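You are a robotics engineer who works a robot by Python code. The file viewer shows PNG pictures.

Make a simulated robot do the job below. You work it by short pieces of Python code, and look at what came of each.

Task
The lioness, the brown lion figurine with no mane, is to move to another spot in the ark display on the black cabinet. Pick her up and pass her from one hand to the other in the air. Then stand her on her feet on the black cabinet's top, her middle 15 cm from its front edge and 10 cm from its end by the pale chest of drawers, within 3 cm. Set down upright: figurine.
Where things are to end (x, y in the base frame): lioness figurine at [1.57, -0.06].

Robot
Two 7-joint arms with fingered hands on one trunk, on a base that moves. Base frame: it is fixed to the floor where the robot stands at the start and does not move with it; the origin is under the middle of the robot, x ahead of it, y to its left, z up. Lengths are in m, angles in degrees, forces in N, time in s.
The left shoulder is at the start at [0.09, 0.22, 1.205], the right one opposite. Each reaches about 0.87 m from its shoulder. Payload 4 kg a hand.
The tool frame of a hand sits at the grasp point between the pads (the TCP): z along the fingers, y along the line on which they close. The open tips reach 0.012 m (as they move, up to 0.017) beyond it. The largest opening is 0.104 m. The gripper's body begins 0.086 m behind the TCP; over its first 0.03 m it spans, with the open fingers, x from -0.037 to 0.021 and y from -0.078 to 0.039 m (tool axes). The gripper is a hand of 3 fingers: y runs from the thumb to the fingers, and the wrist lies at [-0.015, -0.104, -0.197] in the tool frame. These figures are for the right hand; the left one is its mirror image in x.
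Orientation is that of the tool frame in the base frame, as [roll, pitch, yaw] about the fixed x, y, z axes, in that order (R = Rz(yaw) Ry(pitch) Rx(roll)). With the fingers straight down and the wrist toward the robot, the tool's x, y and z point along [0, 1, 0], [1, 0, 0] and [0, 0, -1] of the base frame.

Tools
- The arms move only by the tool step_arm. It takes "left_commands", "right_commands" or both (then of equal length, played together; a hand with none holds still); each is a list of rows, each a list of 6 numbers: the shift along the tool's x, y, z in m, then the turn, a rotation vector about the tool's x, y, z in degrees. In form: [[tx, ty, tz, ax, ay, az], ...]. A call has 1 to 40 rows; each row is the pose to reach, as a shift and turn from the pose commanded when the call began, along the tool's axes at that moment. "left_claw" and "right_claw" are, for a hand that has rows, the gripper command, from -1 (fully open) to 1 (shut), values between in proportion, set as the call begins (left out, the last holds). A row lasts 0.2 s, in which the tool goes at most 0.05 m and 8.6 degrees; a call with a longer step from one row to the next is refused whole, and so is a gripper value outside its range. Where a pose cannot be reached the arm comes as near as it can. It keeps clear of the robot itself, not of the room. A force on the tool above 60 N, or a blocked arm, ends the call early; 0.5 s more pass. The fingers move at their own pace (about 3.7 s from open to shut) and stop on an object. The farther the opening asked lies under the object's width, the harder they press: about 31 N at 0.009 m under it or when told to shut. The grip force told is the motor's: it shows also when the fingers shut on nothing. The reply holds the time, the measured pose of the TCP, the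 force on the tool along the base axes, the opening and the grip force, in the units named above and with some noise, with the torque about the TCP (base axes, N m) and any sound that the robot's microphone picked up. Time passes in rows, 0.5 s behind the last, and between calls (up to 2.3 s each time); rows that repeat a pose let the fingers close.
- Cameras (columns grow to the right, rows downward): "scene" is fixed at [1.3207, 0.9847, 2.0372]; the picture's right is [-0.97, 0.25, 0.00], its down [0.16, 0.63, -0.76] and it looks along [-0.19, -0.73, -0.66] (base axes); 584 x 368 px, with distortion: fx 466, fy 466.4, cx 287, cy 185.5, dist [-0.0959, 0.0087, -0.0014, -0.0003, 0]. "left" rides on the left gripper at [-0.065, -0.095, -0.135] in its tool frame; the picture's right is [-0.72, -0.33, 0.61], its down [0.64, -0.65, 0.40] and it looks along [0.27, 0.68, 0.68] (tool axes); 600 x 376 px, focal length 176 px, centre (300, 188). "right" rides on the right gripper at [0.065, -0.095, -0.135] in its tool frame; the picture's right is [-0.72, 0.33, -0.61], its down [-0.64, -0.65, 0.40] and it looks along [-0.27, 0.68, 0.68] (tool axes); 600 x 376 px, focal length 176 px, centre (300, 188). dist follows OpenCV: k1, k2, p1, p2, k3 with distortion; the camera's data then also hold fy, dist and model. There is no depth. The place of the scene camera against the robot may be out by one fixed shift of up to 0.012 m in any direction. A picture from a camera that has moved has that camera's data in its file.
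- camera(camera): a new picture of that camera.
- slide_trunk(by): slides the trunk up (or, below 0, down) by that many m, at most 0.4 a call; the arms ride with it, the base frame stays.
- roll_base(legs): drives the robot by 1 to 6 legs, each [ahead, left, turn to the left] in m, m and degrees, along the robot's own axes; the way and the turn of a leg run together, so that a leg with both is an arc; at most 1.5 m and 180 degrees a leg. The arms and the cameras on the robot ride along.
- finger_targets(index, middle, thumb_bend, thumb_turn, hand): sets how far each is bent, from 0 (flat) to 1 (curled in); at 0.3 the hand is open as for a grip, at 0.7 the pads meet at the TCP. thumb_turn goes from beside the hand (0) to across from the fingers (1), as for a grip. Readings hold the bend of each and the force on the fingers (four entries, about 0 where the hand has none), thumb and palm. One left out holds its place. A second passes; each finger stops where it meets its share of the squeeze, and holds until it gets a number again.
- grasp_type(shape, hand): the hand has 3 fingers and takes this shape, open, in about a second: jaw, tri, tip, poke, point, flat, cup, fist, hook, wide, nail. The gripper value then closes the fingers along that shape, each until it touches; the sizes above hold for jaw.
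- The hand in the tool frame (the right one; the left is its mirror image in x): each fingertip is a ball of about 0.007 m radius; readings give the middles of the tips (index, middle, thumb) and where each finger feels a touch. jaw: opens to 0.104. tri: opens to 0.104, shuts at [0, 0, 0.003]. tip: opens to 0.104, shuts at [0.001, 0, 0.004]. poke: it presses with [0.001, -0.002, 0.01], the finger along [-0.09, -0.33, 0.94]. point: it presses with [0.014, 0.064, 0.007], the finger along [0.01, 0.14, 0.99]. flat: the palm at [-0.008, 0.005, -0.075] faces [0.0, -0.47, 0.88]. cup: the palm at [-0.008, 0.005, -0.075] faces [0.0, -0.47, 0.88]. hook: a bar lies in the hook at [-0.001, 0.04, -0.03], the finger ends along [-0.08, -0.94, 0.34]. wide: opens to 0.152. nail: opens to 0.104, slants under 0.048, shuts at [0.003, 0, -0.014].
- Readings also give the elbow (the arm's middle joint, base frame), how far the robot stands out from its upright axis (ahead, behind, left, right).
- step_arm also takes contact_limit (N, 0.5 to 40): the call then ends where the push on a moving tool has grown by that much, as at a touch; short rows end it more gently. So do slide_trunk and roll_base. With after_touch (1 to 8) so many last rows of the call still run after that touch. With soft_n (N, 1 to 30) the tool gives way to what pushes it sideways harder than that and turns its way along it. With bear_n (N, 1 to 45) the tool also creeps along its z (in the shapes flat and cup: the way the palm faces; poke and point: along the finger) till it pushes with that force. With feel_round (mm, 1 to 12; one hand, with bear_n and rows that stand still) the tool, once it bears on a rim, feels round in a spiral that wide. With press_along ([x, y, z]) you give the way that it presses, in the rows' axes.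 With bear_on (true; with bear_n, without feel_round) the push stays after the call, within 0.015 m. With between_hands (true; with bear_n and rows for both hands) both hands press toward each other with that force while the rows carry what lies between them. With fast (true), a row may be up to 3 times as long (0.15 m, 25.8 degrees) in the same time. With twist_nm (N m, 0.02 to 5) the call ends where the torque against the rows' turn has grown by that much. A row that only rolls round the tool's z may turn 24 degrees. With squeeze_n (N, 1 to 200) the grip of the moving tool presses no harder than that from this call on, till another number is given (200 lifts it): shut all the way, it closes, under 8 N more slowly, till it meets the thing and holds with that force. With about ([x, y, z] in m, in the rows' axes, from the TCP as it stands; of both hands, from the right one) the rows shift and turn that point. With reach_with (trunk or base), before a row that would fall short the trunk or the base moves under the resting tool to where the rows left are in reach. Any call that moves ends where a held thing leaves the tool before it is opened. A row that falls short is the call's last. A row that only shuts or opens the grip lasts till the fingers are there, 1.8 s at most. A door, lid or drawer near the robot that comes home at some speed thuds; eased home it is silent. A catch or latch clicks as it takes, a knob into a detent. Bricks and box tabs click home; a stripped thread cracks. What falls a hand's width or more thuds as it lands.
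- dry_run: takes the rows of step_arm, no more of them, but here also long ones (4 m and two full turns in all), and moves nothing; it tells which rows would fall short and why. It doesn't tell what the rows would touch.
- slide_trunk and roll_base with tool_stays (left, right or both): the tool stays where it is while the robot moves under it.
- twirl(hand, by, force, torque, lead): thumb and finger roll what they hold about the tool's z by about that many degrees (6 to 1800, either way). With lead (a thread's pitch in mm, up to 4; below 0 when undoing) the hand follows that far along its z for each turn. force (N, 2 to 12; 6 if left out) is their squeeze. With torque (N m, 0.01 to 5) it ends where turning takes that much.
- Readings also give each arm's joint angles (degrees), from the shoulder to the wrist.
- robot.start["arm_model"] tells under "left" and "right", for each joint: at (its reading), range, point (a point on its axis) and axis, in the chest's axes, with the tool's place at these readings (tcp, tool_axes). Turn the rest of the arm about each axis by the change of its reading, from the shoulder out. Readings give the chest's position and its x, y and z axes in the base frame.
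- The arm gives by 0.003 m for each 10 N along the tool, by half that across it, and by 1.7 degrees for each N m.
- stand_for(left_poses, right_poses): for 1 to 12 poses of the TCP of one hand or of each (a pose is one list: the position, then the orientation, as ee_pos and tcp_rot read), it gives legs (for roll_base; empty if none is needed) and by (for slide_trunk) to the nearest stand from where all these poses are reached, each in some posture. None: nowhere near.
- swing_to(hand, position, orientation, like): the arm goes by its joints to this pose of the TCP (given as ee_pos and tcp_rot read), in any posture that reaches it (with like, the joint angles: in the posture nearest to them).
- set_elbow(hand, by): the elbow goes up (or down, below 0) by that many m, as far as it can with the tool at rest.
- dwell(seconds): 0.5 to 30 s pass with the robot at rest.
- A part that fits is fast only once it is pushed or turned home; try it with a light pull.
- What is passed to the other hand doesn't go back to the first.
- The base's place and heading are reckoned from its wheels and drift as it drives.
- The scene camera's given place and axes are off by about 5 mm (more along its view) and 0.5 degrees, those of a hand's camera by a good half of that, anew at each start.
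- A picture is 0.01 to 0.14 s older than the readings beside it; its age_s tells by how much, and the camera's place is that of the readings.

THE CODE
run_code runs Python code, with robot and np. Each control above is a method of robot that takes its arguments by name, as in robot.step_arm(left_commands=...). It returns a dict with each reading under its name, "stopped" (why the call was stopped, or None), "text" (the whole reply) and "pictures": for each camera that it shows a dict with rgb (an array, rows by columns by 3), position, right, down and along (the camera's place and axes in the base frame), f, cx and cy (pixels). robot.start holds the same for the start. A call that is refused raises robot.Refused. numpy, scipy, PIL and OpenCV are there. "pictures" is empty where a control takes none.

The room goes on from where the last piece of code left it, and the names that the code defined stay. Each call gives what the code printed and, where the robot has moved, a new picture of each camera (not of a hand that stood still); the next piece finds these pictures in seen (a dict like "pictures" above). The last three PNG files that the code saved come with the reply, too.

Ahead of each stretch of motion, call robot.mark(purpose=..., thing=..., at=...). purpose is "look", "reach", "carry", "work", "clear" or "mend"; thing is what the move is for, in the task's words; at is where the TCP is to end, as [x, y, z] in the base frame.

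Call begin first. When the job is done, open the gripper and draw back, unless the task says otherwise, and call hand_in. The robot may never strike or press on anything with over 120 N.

Request:
begin()

```text
The code runs in /workdir/runs/start0.
time: 0.0
left_ee_pos: [0.5344, 0.0086, 1.1563]
left_tcp_rot: [-179.9, -0.1, 89.9]
left_contact_force: [-0.7, 0.0, 0.2]
left_moment: [-0.02, 0.0, -0.02]
left_opening: 0.1037
left_finger_force: 0.2
left_shape: jaw
left_bend: [0.3, 0.3, 0.3, 0.97]
left_finger forces: [0.0, 0.0, 0.0, 0.1, 0.0, 0.1]
left_fingertips: [[-0.0064, 0.0579, 0.003], [0.0111, 0.0585, 0.0035], [-0.0001, -0.0589, 0.0012]]
left_joint angles: [77.9, 32.6, -38.7, 109.7, 52.8, -115.3, 70.1]
left_elbow: [0.4025, 0.2941, 1.1848]
right_ee_pos: [0.4396, -0.345, 1.2116]
right_tcp_rot: [-180.0, -0.1, 90.0]
right_contact_force: [-0.6, 0.3, -0.4]
right_moment: [0.02, 0.0, 0.0]
right_opening: 0.1039
right_finger_force: 0.1
right_shape: jaw
right_bend: [0.3, 0.3, 0.3, 0.97]
right_finger forces: [0.0, 0.0, 0.0, 0.1, 0.0, 0.0]
right_fingertips: [[0.0059, 0.0586, 0.0029], [-0.0112, 0.059, 0.0039], [-0.0002, -0.0592, 0.0017]]
right_joint angles: [38.6, 128.9, -17.4, 123.2, 114.4, -58.9, 31.3]
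right_elbow: [0.0371, -0.4797, 1.3858]
trunk travel left (down, up): [-0.604, 0.336]
robot x, y, heading: [-0.0019, -0.0025, -0.3]
stands out: [0.611, 0.305, 0.365, 0.562]
chest position: [0.0021, -0.0011, 1.1885]
chest axes: [[1.0, 0.0, -0.0021], [0.0, 1.0, 0.0013], [0.0021, -0.0013, 1.0]]
at 0 s; pictures: scene, right, left
```

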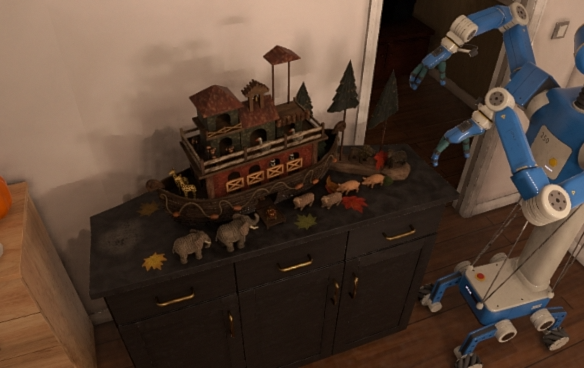

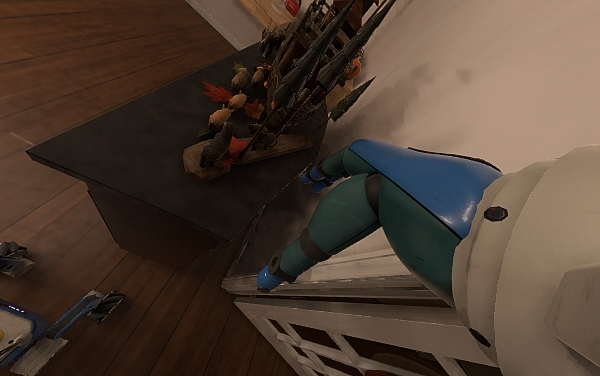

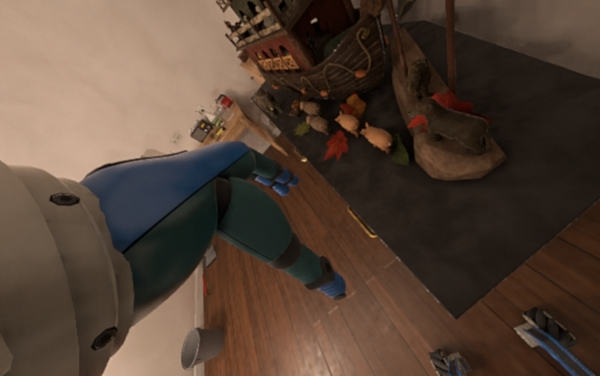

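```python
from PIL import Image
import cv2, os
print(os.getcwd())
S=robot.start
print(S.keys())
for k,p in S['pictures'].items():
    print(k,{a:(b if a!='rgb' else b.shape) for a,b in p.items()})
print(S['arm_model'])
def crop(p,box,s,name,gamma=0.7):
    im=p['rgb'] if isinstance(p,dict) else p
    x0,y0,x1,y1=box
    c=im[y0:y1,x0:x1].astype(np.float32)/255
    c=(c**gamma*255).clip(0,255).astype(np.uint8)
    c=cv2.resize(c,None,fx=s,fy=s,interpolation=cv2.INTER_CUBIC)
    Image.fromarray(c).save(name)
P=S['pictures']
crop(P['scene'],(130,100,430,290),5,'a.png')
crop(P['left'],(220,0,520,200),5,'b.png')
crop(P['right'],(160,0,380,200),5,'c.png')
```

```text
/workdir/runs/start0
dict_keys(['stopped', 'text', 'time', 'left_ee_pos', 'left_tcp_rot', 'left_contact_force', 'left_moment', 'left_opening', 'left_finger_force', 'left_shape', 'left_bend', 'left_finger forces', 'left_fingertips', 'left_joint angles', 'left_elbow', 'right_ee_pos', 'right_tcp_rot', 'right_contact_force', 'right_moment', 'right_opening', 'right_finger_force', 'right_shape', 'right_bend', 'right_finger forces', 'right_fingertips', 'right_joint angles', 'right_elbow', 'trunk travel left (down, up)', 'robot x, y, heading', 'stands out', 'chest position', 'chest axes', 'pictures', 'arm_model'])
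scene {'position': array([1.3207, 0.9847, 2.0372]), 'right': array([-0.9678,  0.2516,  0.    ]), 'down': array([ 0.1649,  0.6344, -0.7552]), 'along': array([-0.19  , -0.731 , -0.6554]), 'f': 466.0, 'cx': 287.0, 'cy': 185.5, 'fy': 466.4, 'dist': array([-0.0959,  0.0087, -0.0014, -0.0003,  0.    ]), 'model': 'radial', 'age_s': 0.101, 'rgb': (368, 584, 3)}
right {'position': array([ 0.3444, -0.2791,  1.3479]), 'right': array([ 0.3259, -0.7198,  0.6129]), 'down': array([-0.6535, -0.64  , -0.4041]), 'along': array([ 0.6832, -0.2689, -0.6789]), 'f': 176.3, 'cx': 300.0, 'cy': 188.0, 'age_s': 0.029, 'rgb': (376, 600, 3)}
left {'position': array([ 0.4402, -0.0568,  1.2908]), 'right': array([-0.3269, -0.7191, -0.6132]), 'down': array([-0.6554,  0.64  , -0.4011]), 'along': array([ 0.6809,  0.2707, -0.6805]), 'f': 176.3, 'cx': 300.0, 'cy': 188.0, 'age_s': 0.029, 'rgb': (376, 600, 3)}
{'left': {'at': [77.94, 32.55, -38.65, 109.71, 52.82, -115.33, 70.14], 'range': [[-66.0, 170.0], [-23.0, 147.0], [-147.0, 147.0], [2.0, 144.0], [-164.0, 164.0], [-115.0, 115.0], [-172.0, 172.0]], 'point': [[0.0675, 0.1566, 0.0008], [0.0877, 0.2218, 0.0164], [0.1782, 0.2518, 0.0056], [0.3992, 0.2981, -0.0041], [0.4278, 0.2119, 0.0521], [0.425, 0.0271, 0.1669], [0.4582, 0.0271, 0.1231]], 'axis': [[0.0006, -0.9557, -0.2942], [0.207, -0.2877, 0.9351], [-0.9432, -0.3125, 0.1127], [0.0736, -0.5273, -0.8465], [0.0131, 0.8493, -0.5278], [-0.75, -0.3408, -0.5669], [-0.6033, 0.0011, 0.7975]], 'slides': [False, False, False, False, False, False, False], 'tcp': [0.5298, 0.0118, -0.0301], 'tool_axes': [[-0.0003, 1.0, -0.0016], [1.0, 0.0003, 0.0019], [0.0019, -0.0016, -1.0]]}, 'right': {'at': [38.61, 128.94, -17.37, 123.23, 114.4, -58.87, 31.3], 'range': [[-66.0, 170.0], [-23.0, 147.0], [-147.0, 147.0], [2.0, 144.0],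 [-164.0, 164.0], [-115.0, 115.0], [-172.0, 172.0]], 'point': [[0.0675, -0.1534, 0.0012], [0.0804, -0.2221, 0.0057], [0.0581, -0.299, 0.0586], [0.0336, -0.4782, 0.1941], [0.1345, -0.4526, 0.2175], [0.3293, -0.3559, 0.2239], [0.3625, -0.3559, 0.18]], 'axis': [[-0.0006, -0.9549, 0.2968], [-0.7801, -0.1852, -0.5976], [-0.2324, -0.8011, 0.5517], [-0.3215, 0.5986, 0.7337], [0.8952, 0.4448, 0.0294], [0.414, -0.854, 0.3151], [0.6042, -0.0011, -0.7968]], 'slides': [False, False, False, False, False, False, False], 'tcp': [0.4343, -0.341, 0.0269], 'tool_axes': [[0.0, 1.0, -0.0014], [1.0, 0.0, 0.003], [0.003, -0.0014, -1.0]]}}
at 0 s; pictures: a.png, b.png, c.png
```

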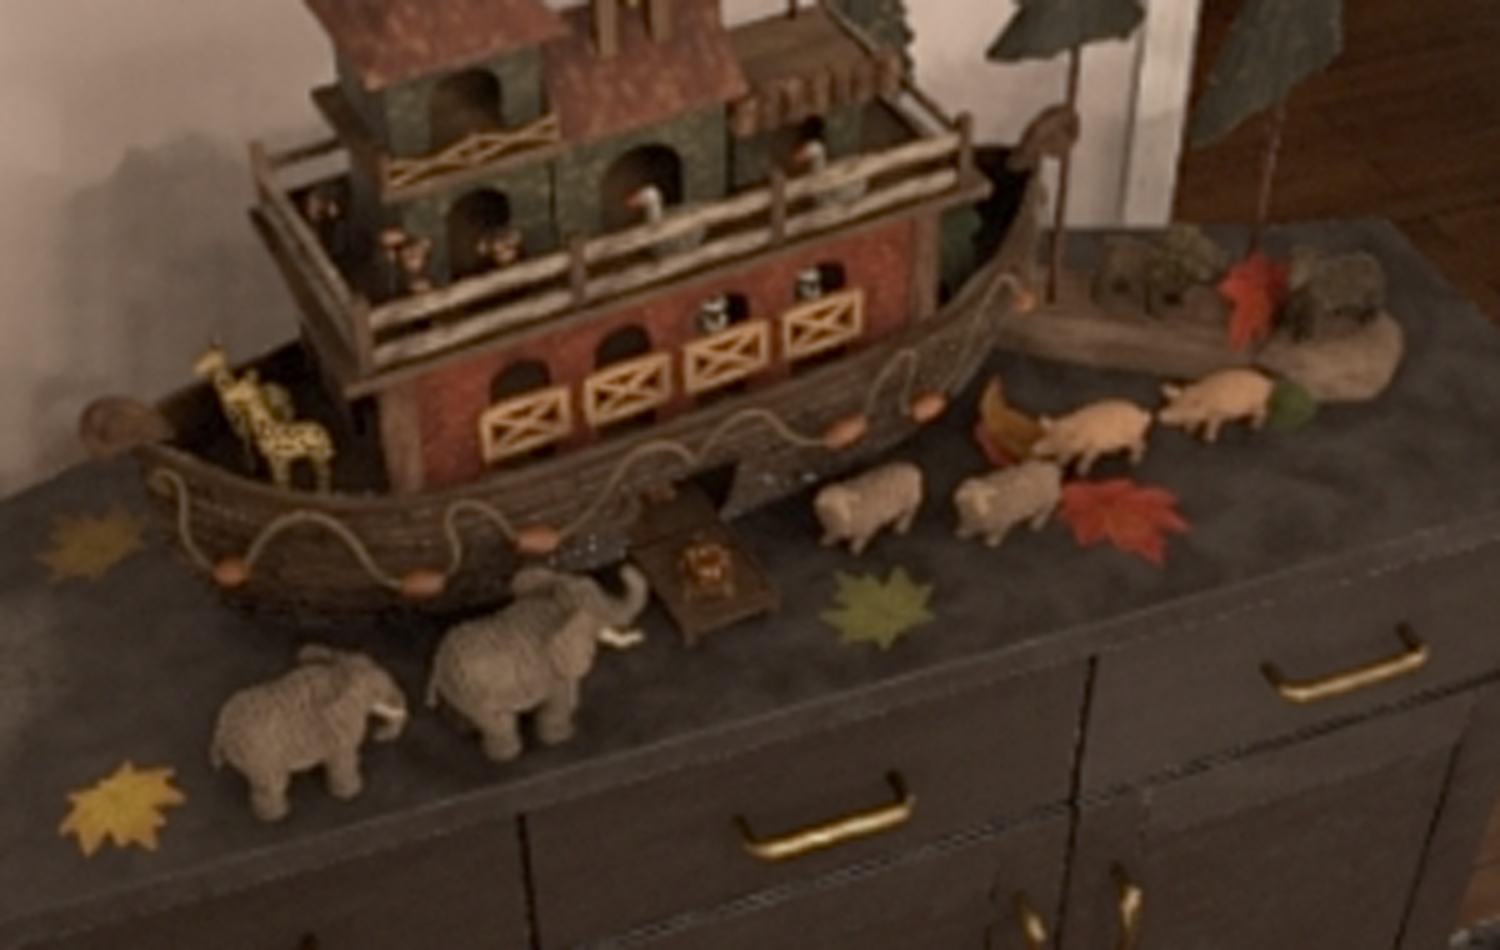

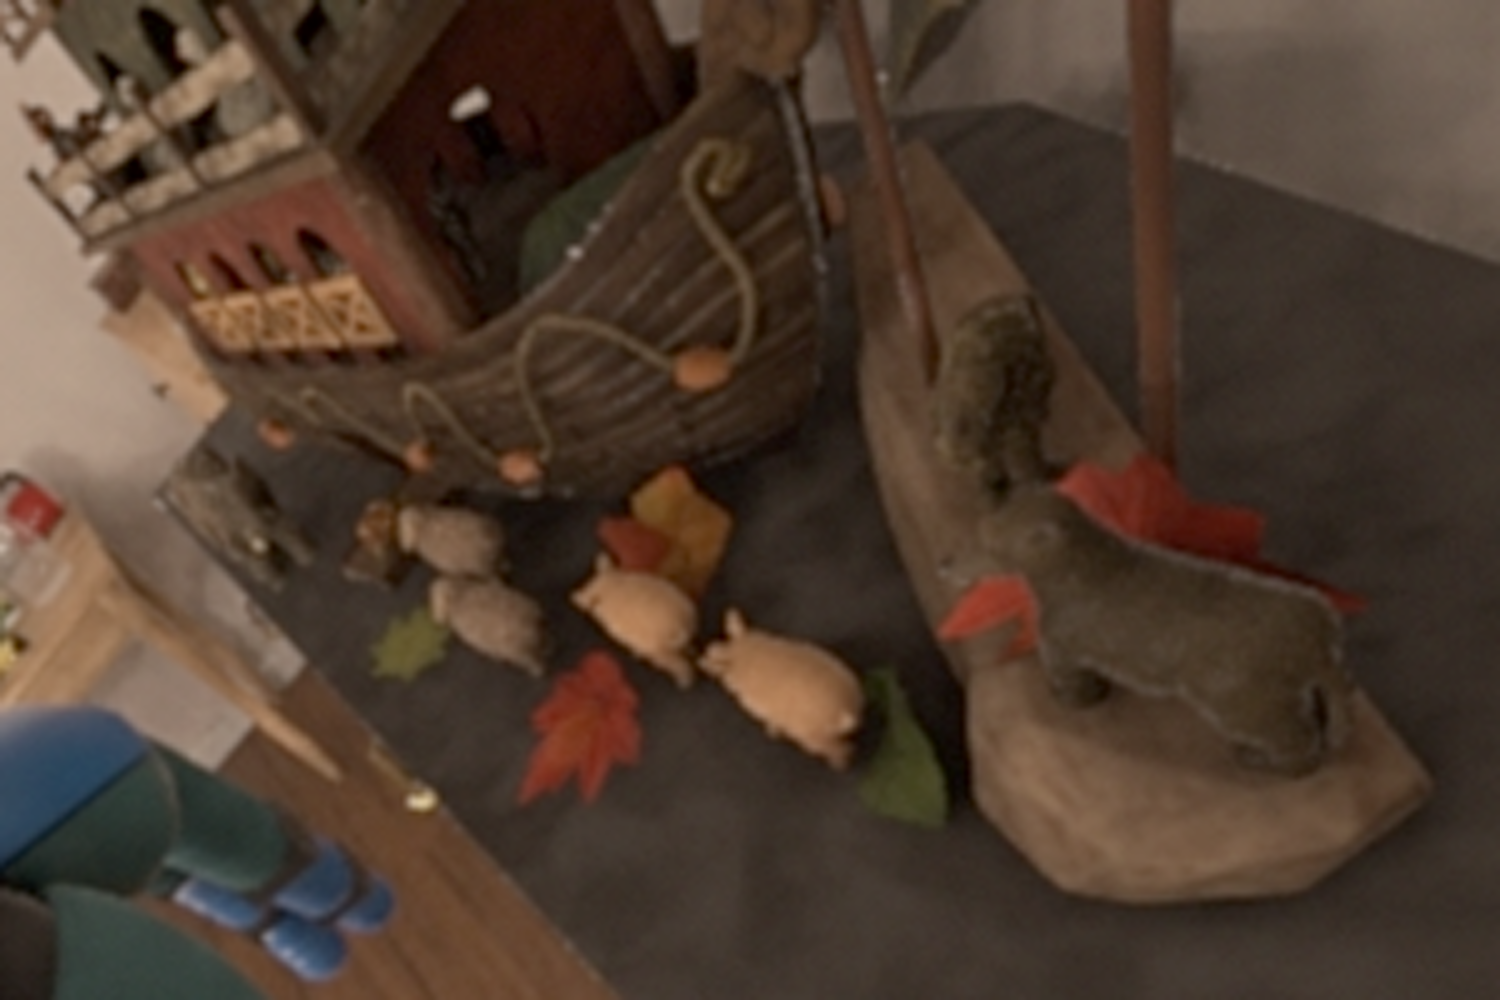

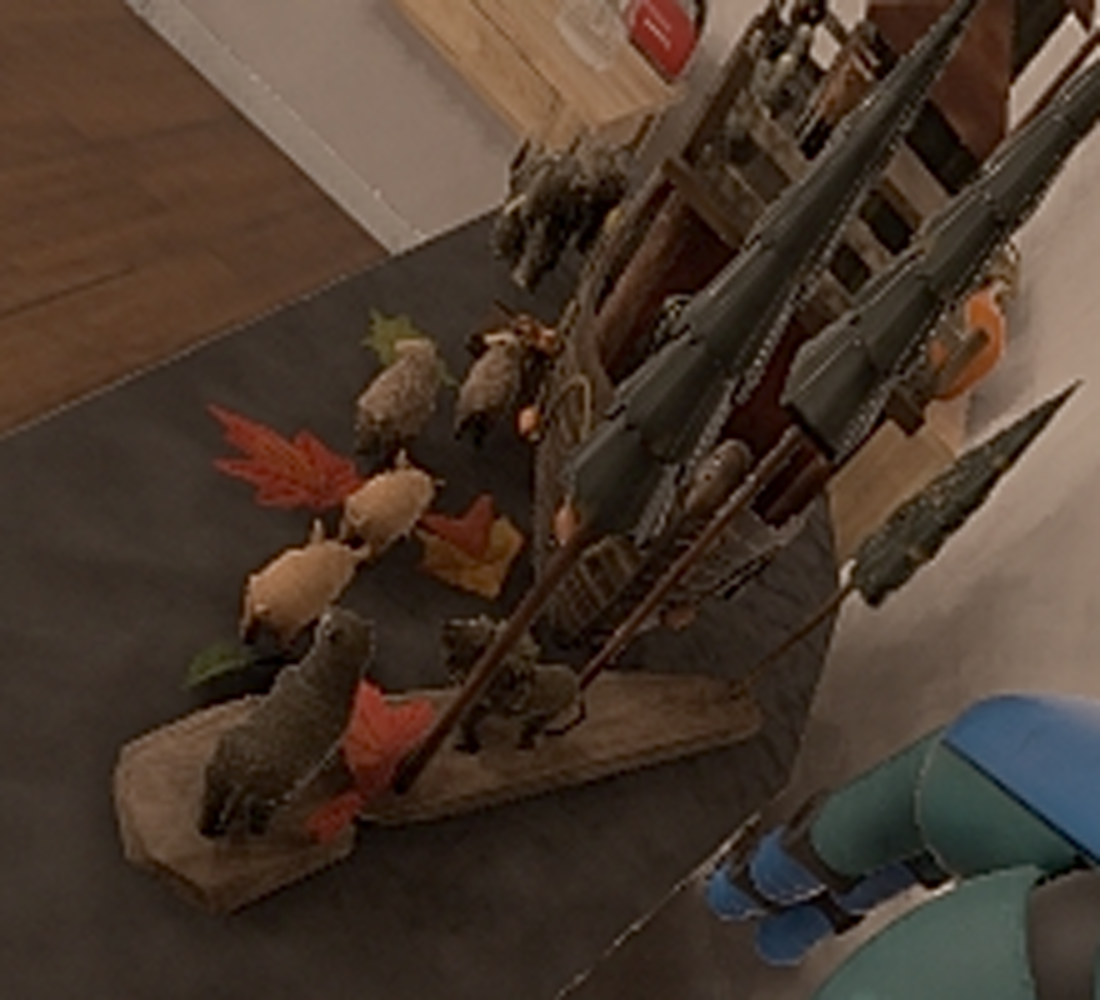

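```python
from scipy.spatial.transform import Rotation as Rot
def snap(cam,n=6):
    ims=[];ps=[]
    for i in range(n):
        r=robot.camera(camera=cam); p=r['pictures'][cam]; ims.append(p['rgb'].astype(np.float32)); ps.append(p)
    q=dict(ps[-1]); q['rgb']=np.mean(ims,0)
    for k in ['position','right','down','along']:
        q[k]=np.mean([p[k] for p in ps],0)
    return q
def Kof(p): return np.array([[p['f'],0,p['cx']],[0,p.get('fy',p['f']),p['cy']],[0,0,1.]])
def ray(p,u,v):
    d=p.get('dist',None)
    if d is not None:
        x,y=cv2.undistortPoints(np.array([[[u,v]]],float),Kof(p),np.array(d,float))[0,0]
    else: x,y=(u-p['cx'])/p['f'],(v-p['cy'])/p['f']
    r=np.array(p['right'])*x+np.array(p['down'])*y+np.array(p['along'])
    return np.array(p['position']),r/np.linalg.norm(r)
def proj(p,X):
    X=np.atleast_2d(np.array(X,float))-p['position']
    c=np.stack([X@p['right'],X@p['down'],X@p['along']],1)
    d=p.get('dist',None)
    uv,_=cv2.projectPoints(c,np.zeros(3),np.zeros(3),Kof(p),np.zeros(5) if d is None else np.array(d,float))
    return uv[:,0]
def onz(p,u,v,z):
    o,r=ray(p,u,v); return o+r*(z-o[2])/r[2]
def tri(*obs):
    A=np.zeros((3,3));b=np.zeros(3)
    for p,u,v in obs:
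        o,r=ray(p,u,v);M=np.eye(3)-np.outer(r,r);A+=M;b+=M@o
    X=np.linalg.solve(A,b)
    return X.round(4),[ (proj(p,X)[0]-[u,v]).round(1).tolist() for p,u,v in obs]
def view(p,box,s,name,gamma=0.6,grid=10,pts=None):
    x0,y0,x1,y1=box
    c=p['rgb'][y0:y1,x0:x1].astype(np.float32)/255
    c=(c.clip(0,1)**gamma*255).astype(np.float32)
    c=cv2.resize(c,None,fx=s,fy=s,interpolation=cv2.INTER_CUBIC).clip(0,255).astype(np.uint8).copy()
    if grid:
        for u in range(-(-x0//grid)*grid,x1,grid):
            X=int((u-x0+.5)*s); cv2.line(c,(X,0),(X,8),(255,255,0),1); cv2.putText(c,str(u),(X-12,20),0,0.38,(255,255,0),1)
            for v in range(-(-y0//grid)*grid,y1,grid):
                cv2.circle(c,(X,int((v-y0+.5)*s)),1,(0,255,255),-1)
        for v in range(-(-y0//grid)*grid,y1,grid):
            Y=int((v-y0+.5)*s); cv2.putText(c,str(v),(2,Y+4),0,0.38,(255,255,0),1)
    if pts is not None:
        for u,v in proj(p,pts):
            if abs(u)<5000 and abs(v)<5000: cv2.circle(c,(int((u-x0+.5)*s),int((v-y0+.5)*s)),3,(255,0,255),-1)
    Image.fromarray(c).save(name)
sc0=snap('scene',8); L0=snap('left'); R0=snap('right')
view(sc0,(320,120,450,210),10,'a.png')
view(L0,(380,30,520,190),7,'b.png')
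view(R0,(170,100,300,195),10,'c.png')
```

```text
at 0 s; pictures: a.png, b.png, c.png
```

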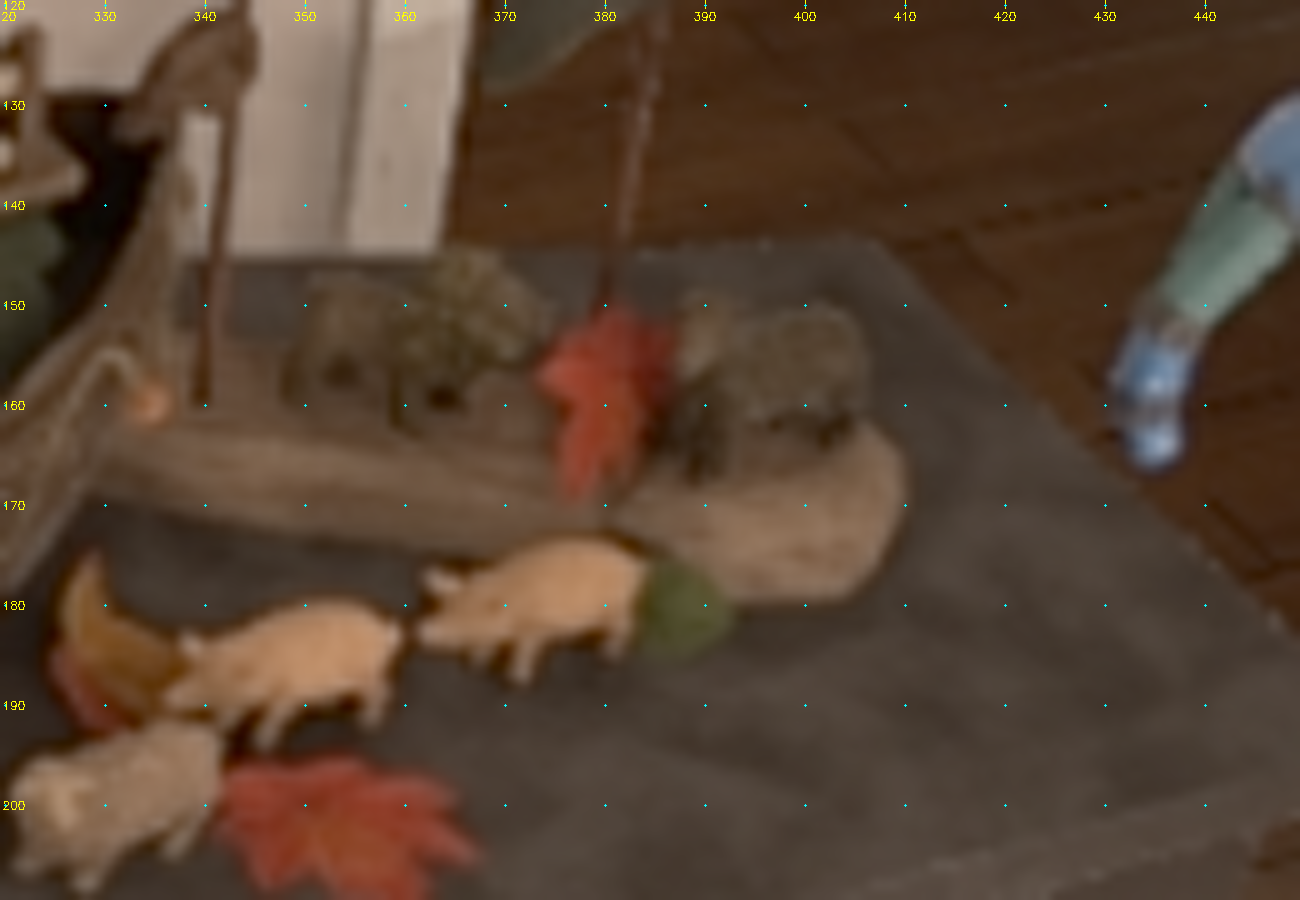

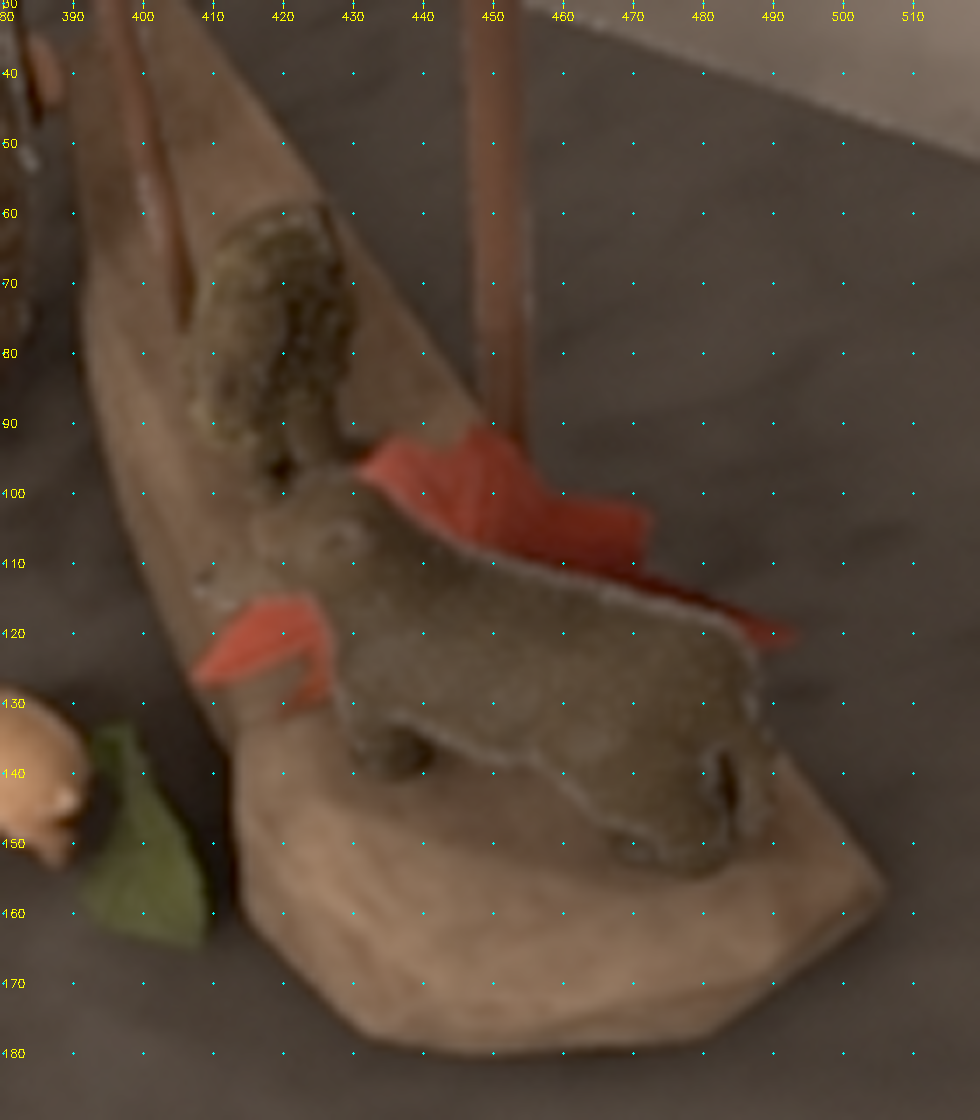

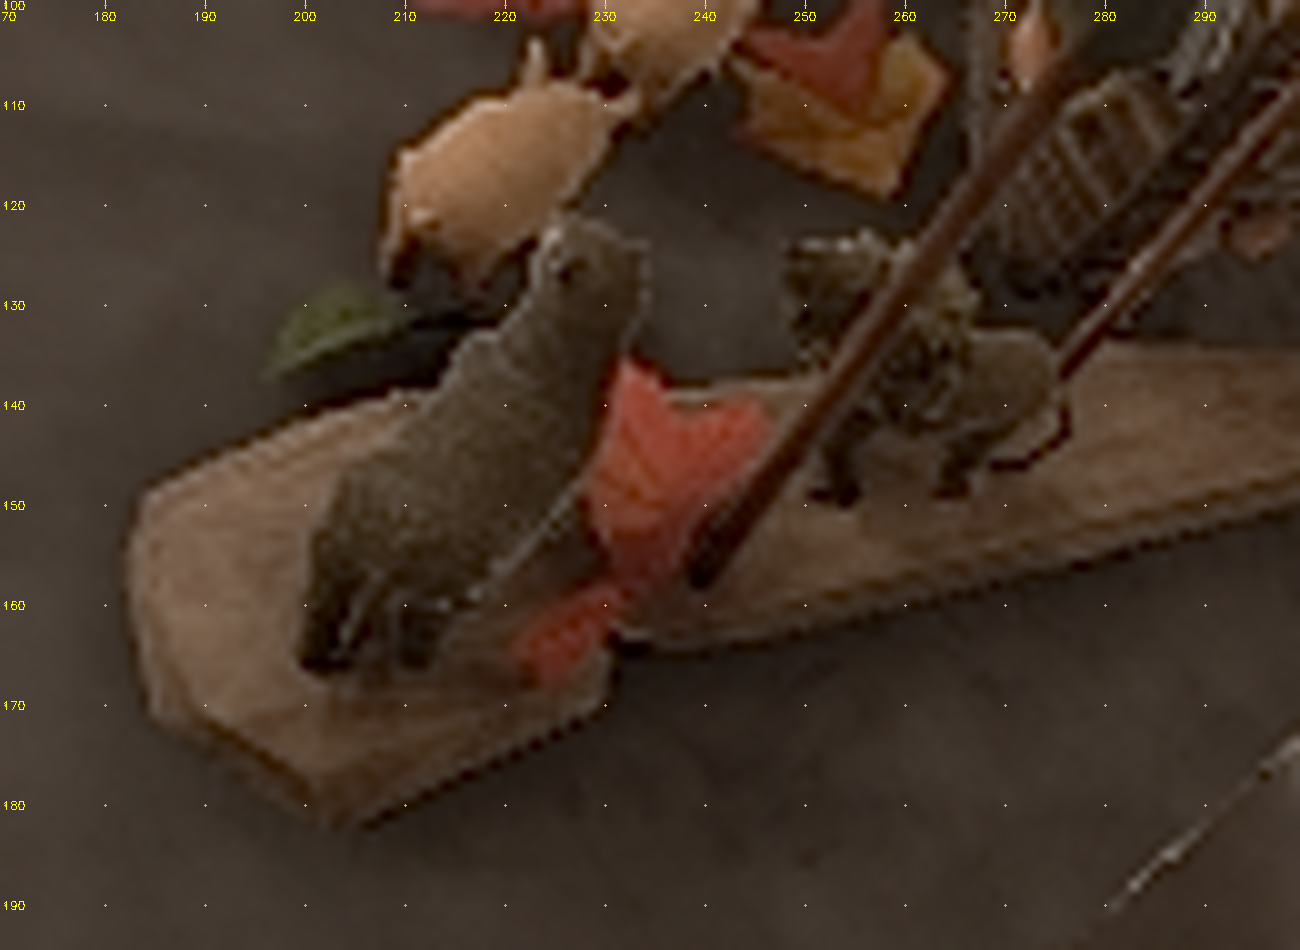

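```python
view(sc0,(0,0,584,368),3,'a.png',grid=20)
view(L0,(0,0,600,376),3,'b.png',grid=20)
view(R0,(0,0,600,376),3,'c.png',grid=20)
```

```text
at 0 s; pictures: a.png, b.png, c.png
```

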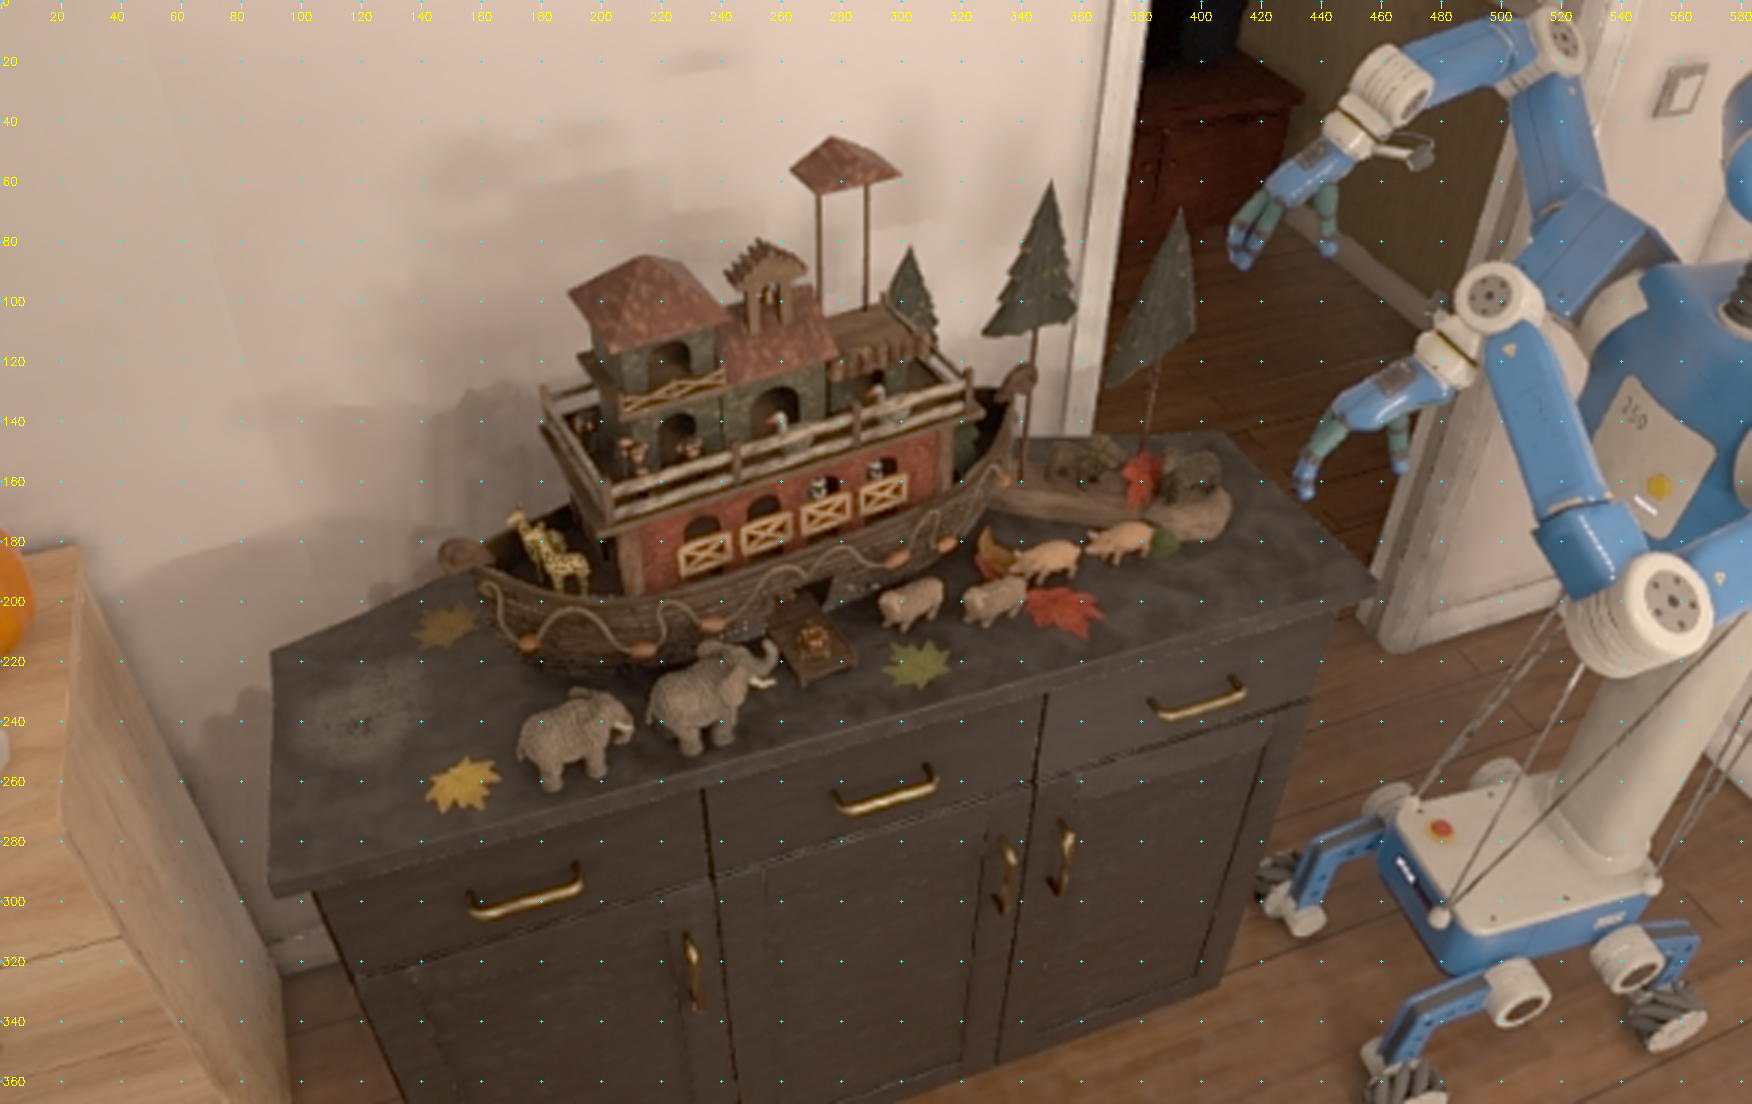

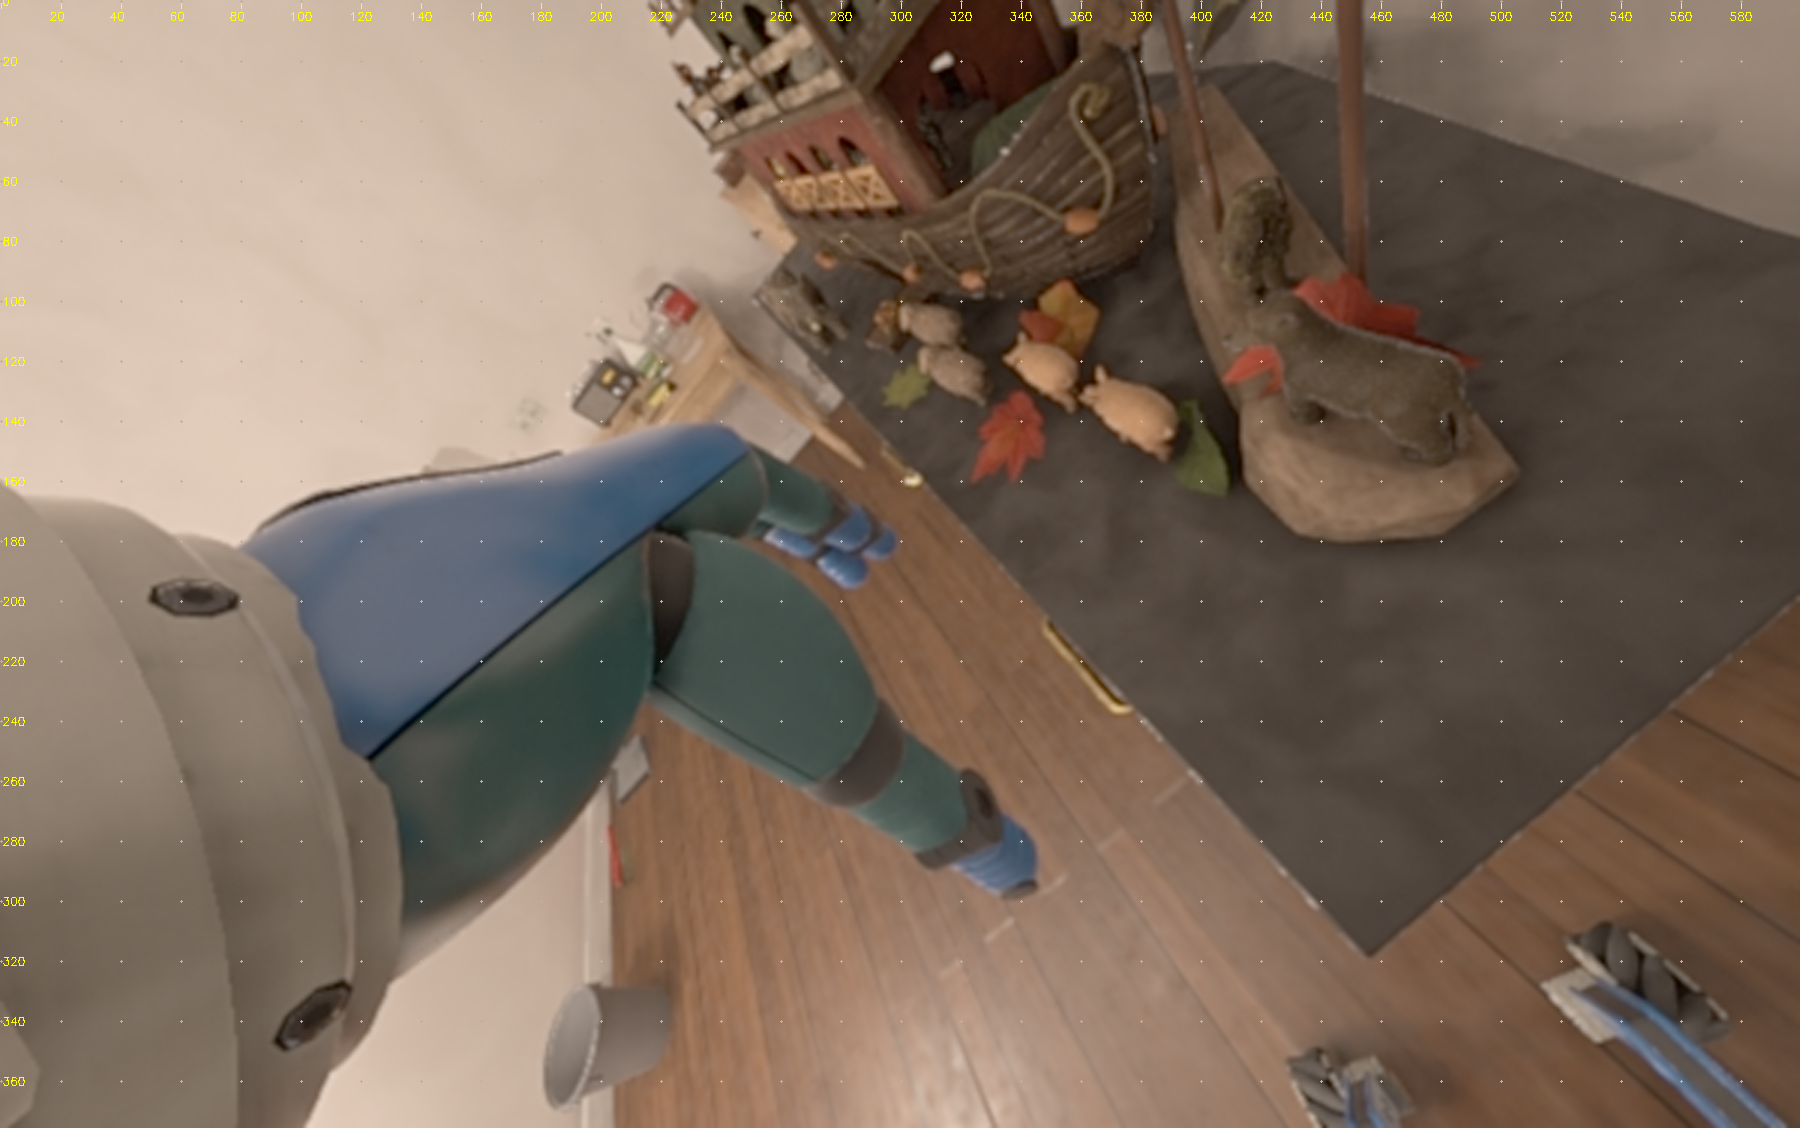

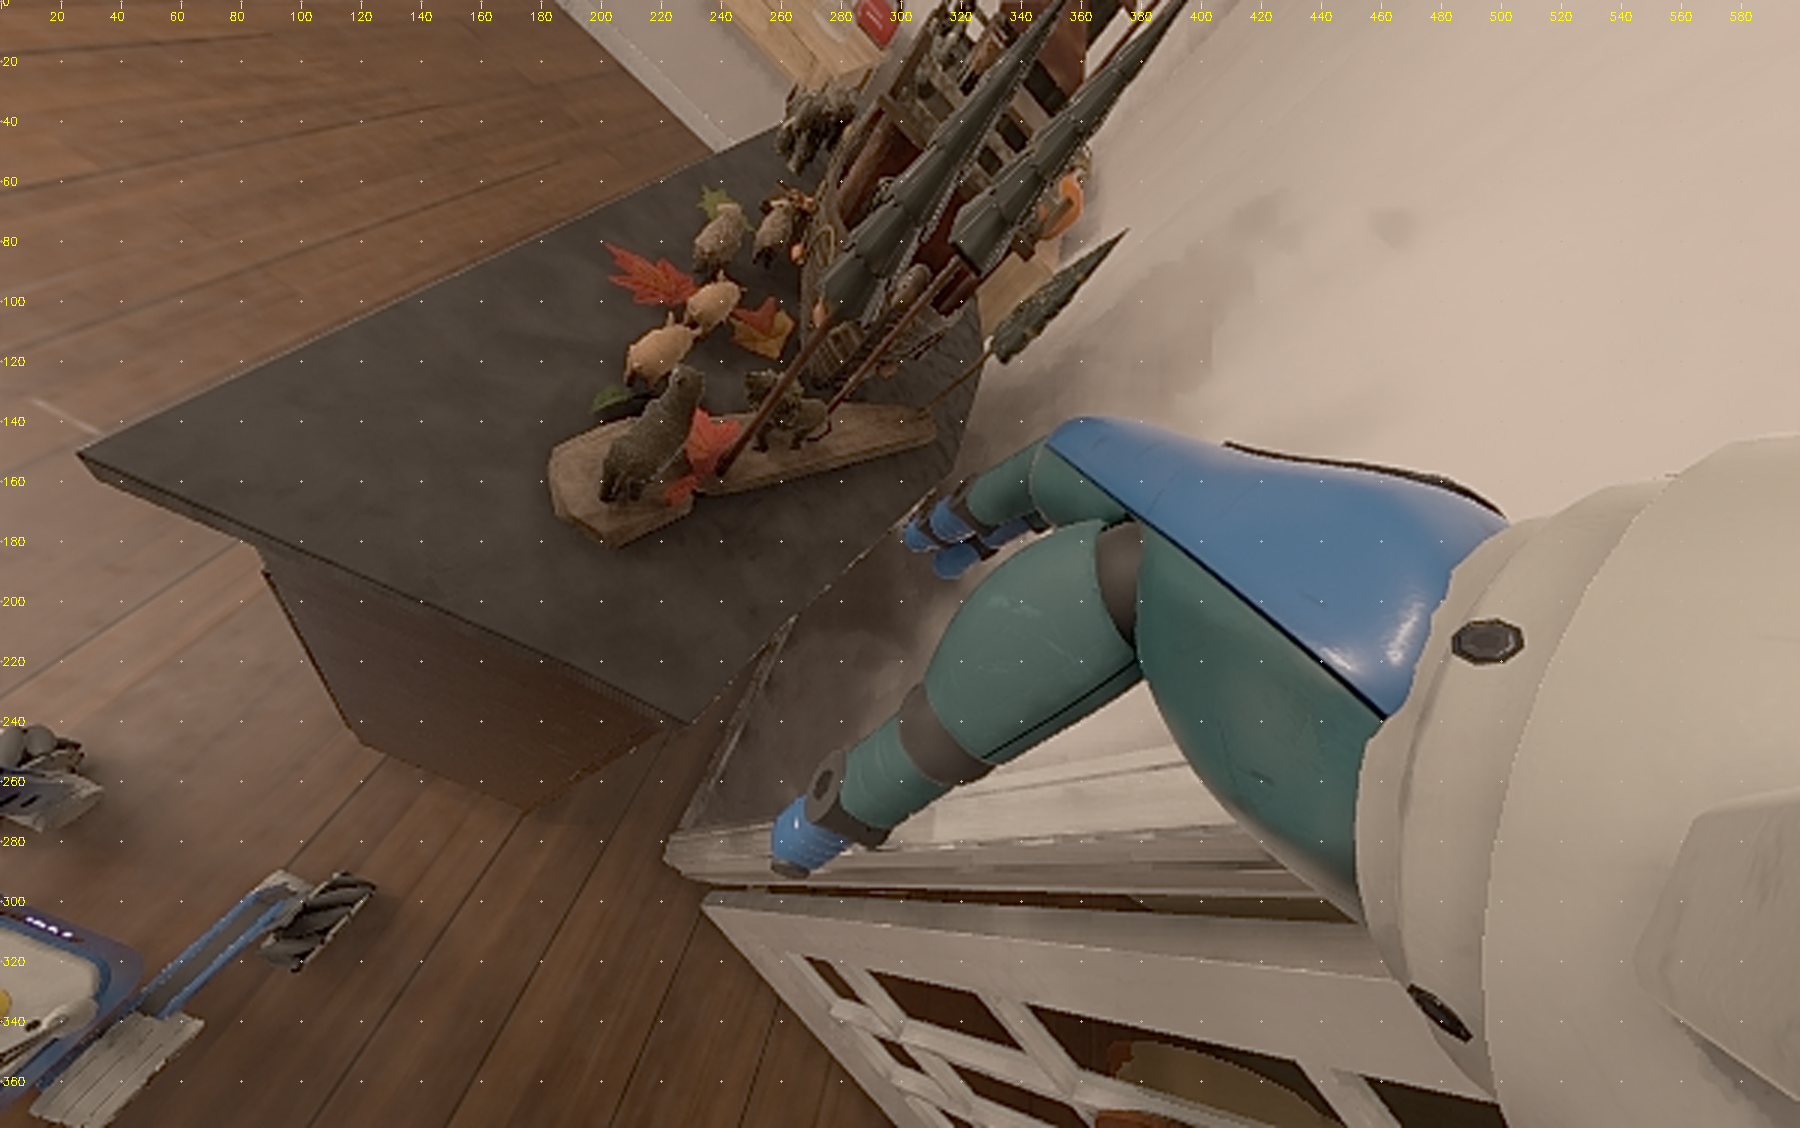

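```python
print('front near corner',tri((sc0,458.3,193),(L0,456,318),(R0,25.5,150.5)), tri((L0,456,318),(R0,25.5,150.5)))
print('back near corner',tri((sc0,407,143.3),(R0,230,240.3)))
print('red leaf tip',tri((sc0,367.5,205.5),(L0,323.7,160),(R0,201.3,80.5)))
print('pig tail',tri((sc0,384,176),(L0,389,144),(R0,211.5,122)))
print('lioness L ear',tri((L0,428.5,106),(R0,225,125)))
print('lioness rump',tri((L0,484,127),(R0,208,155)), tri((sc0,403,152),(L0,484,127),(R0,208,155)))
print('lioness head top',tri((L0,425,102),(R0,229,125)), tri((sc0,390.5,150.5),(L0,425,102),(R0,229,125)))
print('lioness hind foot L',tri((sc0,402,163.5),(L0,472,152),(R0,202,166)))
print('lioness front foot L',tri((sc0,390,167),(L0,436,139)))
print('tree base',tri((L0,451,100),(R0,239.5,158)))
print('slab corner',tri((L0,506,156),(R0,203,182)))
print('tree1 top',tri((sc0,393,68),(R0,356,-5)))
print('tree1 lower L',tri((sc0,368,128),(R0,290,100)))
print('tree1 lower R',tri((sc0,398,109),(R0,275,97)))
for z in [0.86,0.88,0.9,0.92]:
    print(z,[onz(sc0,u,v,z).round(3).tolist() for u,v in [(458.3,193),(407,143.3),(89,293),(90,216.5)]])
```

```text
front near corner (array([ 0.4247, -0.0321,  0.9537]), [[1.7, -0.4], [-4.3, -4.0], [3.7, 2.2]]) (array([ 0.4214, -0.0344,  0.9654]), [[-0.3, -0.9], [-1.2, 0.1]])
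back near corner (array([ 0.4806, -0.3452,  0.9573]), [[0.3, 0.2], [0.9, -0.2]])
red leaf tip (array([ 0.7779, -0.0275,  0.9756]), [[1.2, 1.1], [0.4, -1.7], [0.5, -0.2]])
pig tail (array([ 0.6716, -0.1411,  0.9915]), [[1.1, 0.5], [-1.2, -0.6], [1.6, 0.9]])
lioness L ear (array([ 0.6158, -0.1862,  1.0701]), [[-0.1, -0.2], [-0.1, 0.1]])
lioness rump (array([ 0.5578, -0.204 ,  1.0411]), [[1.0, 1.3], [0.9, -0.6]]) (array([ 0.5683, -0.2084,  1.029 ]), [[2.2, 0.4], [-5.1, 1.3], [4.8, 1.5]])
lioness head top (array([ 0.6256, -0.1898,  1.0686]), [[0.1, 0.2], [0.1, -0.1]]) (array([ 0.6345, -0.1921,  1.0608]), [[1.1, 0.2], [-2.8, 0.9], [2.3, 1.4]])
lioness hind foot L (array([ 0.5699, -0.2025,  0.9797]), [[1.3, 0.6], [-0.7, -0.2], [2.7, 0.1]])
lioness front foot L (array([ 0.6244, -0.1971,  0.9793]), [[0.3, 0.4], [0.4, -1.4]])
tree base (array([ 0.6396, -0.2429,  1.0038]), [[2.7, 3.4], [2.2, -1.9]])
slab corner (array([ 0.5418, -0.2229,  0.9705]), [[-0.3, -0.4], [-0.2, 0.1]])
tree1 top (array([ 0.6493, -0.2424,  1.3466]), [[0.5, 2.6], [7.8, -3.5]])
tree1 lower L (array([ 0.7198, -0.2391,  1.1475]), [[-1.2, -1.9], [-3.5, 0.3]])
tree1 lower R (array([ 0.6101, -0.2366,  1.1984]), [[0.5, 0.6], [1.9, -0.1]])
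0.86 [[0.355, -0.12, 0.86], [0.406, -0.467, 0.86], [1.702, 0.01, 0.86], [1.717, -0.342, 0.86]]
0.88 [[0.371, -0.101, 0.88], [0.421, -0.442, 0.88], [1.695, 0.026, 0.88], [1.71, -0.319, 0.88]]
0.9 [[0.388, -0.083, 0.9], [0.437, -0.418, 0.9], [1.689, 0.043, 0.9], [1.703, -0.296, 0.9]]
0.92 [[0.404, -0.064, 0.92], [0.452, -0.393, 0.92], [1.682, 0.06, 0.92], [1.696, -0.274, 0.92]]
at 0 s; pictures: none, as the robot has not moved
```

```python
def pose(r,h): return np.array(r[h+'_ee_pos']),Rot.from_euler('xyz',r[h+'_tcp_rot'],degrees=True).as_matrix()
def tips(r,h):
    p,R=pose(r,h); return np.array(r[h+'_fingertips'])@R.T+p
T=np.vstack([tips(S,'left'),tips(S,'right')])
view(sc0,(400,50,490,180),8,'a.png',pts=T)
view(L0,(250,150,370,310),7,'b.png',pts=T[:3])
view(R0,(230,150,350,310),7,'c.png',pts=T[3:])
print(proj(sc0,T),proj(L0,T[:3]),proj(R0,T[3:]))
for z in [0.95,0.96,0.97]:
    print(z,[onz(sc0,u,v,z).round(3).tolist() for u,v in [(458.3,193),(407,143.3),(89,293),(90,216.5)]])
```

```text
[[434.04255169 161.03682355]
 [436.53056018 164.57531759]
 [467.88161467 156.12906398]
 [414.96796477  88.64181034]
 [412.69672705  86.64067614]
 [442.96698205  83.92801245]] [[293.63895881 182.39165207]
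 [283.71763145 191.38316759]
 [332.33187552 284.18290217]] [[306.53727546 183.2064307 ]
 [315.77948159 192.16909627]
 [267.25388583 284.59002855]]
0.95 [[0.429, -0.036, 0.95], [0.476, -0.356, 0.95], [1.673, 0.084, 0.95], [1.686, -0.24, 0.95]]
0.96 [[0.437, -0.026, 0.96], [0.483, -0.344, 0.96], [1.669, 0.093, 0.96], [1.683, -0.229, 0.96]]
0.97 [[0.445, -0.017, 0.97], [0.491, -0.331, 0.97], [1.666, 0.101, 0.97], [1.68, -0.218, 0.97]]
at 0 s; pictures: a.png, b.png, c.png
```

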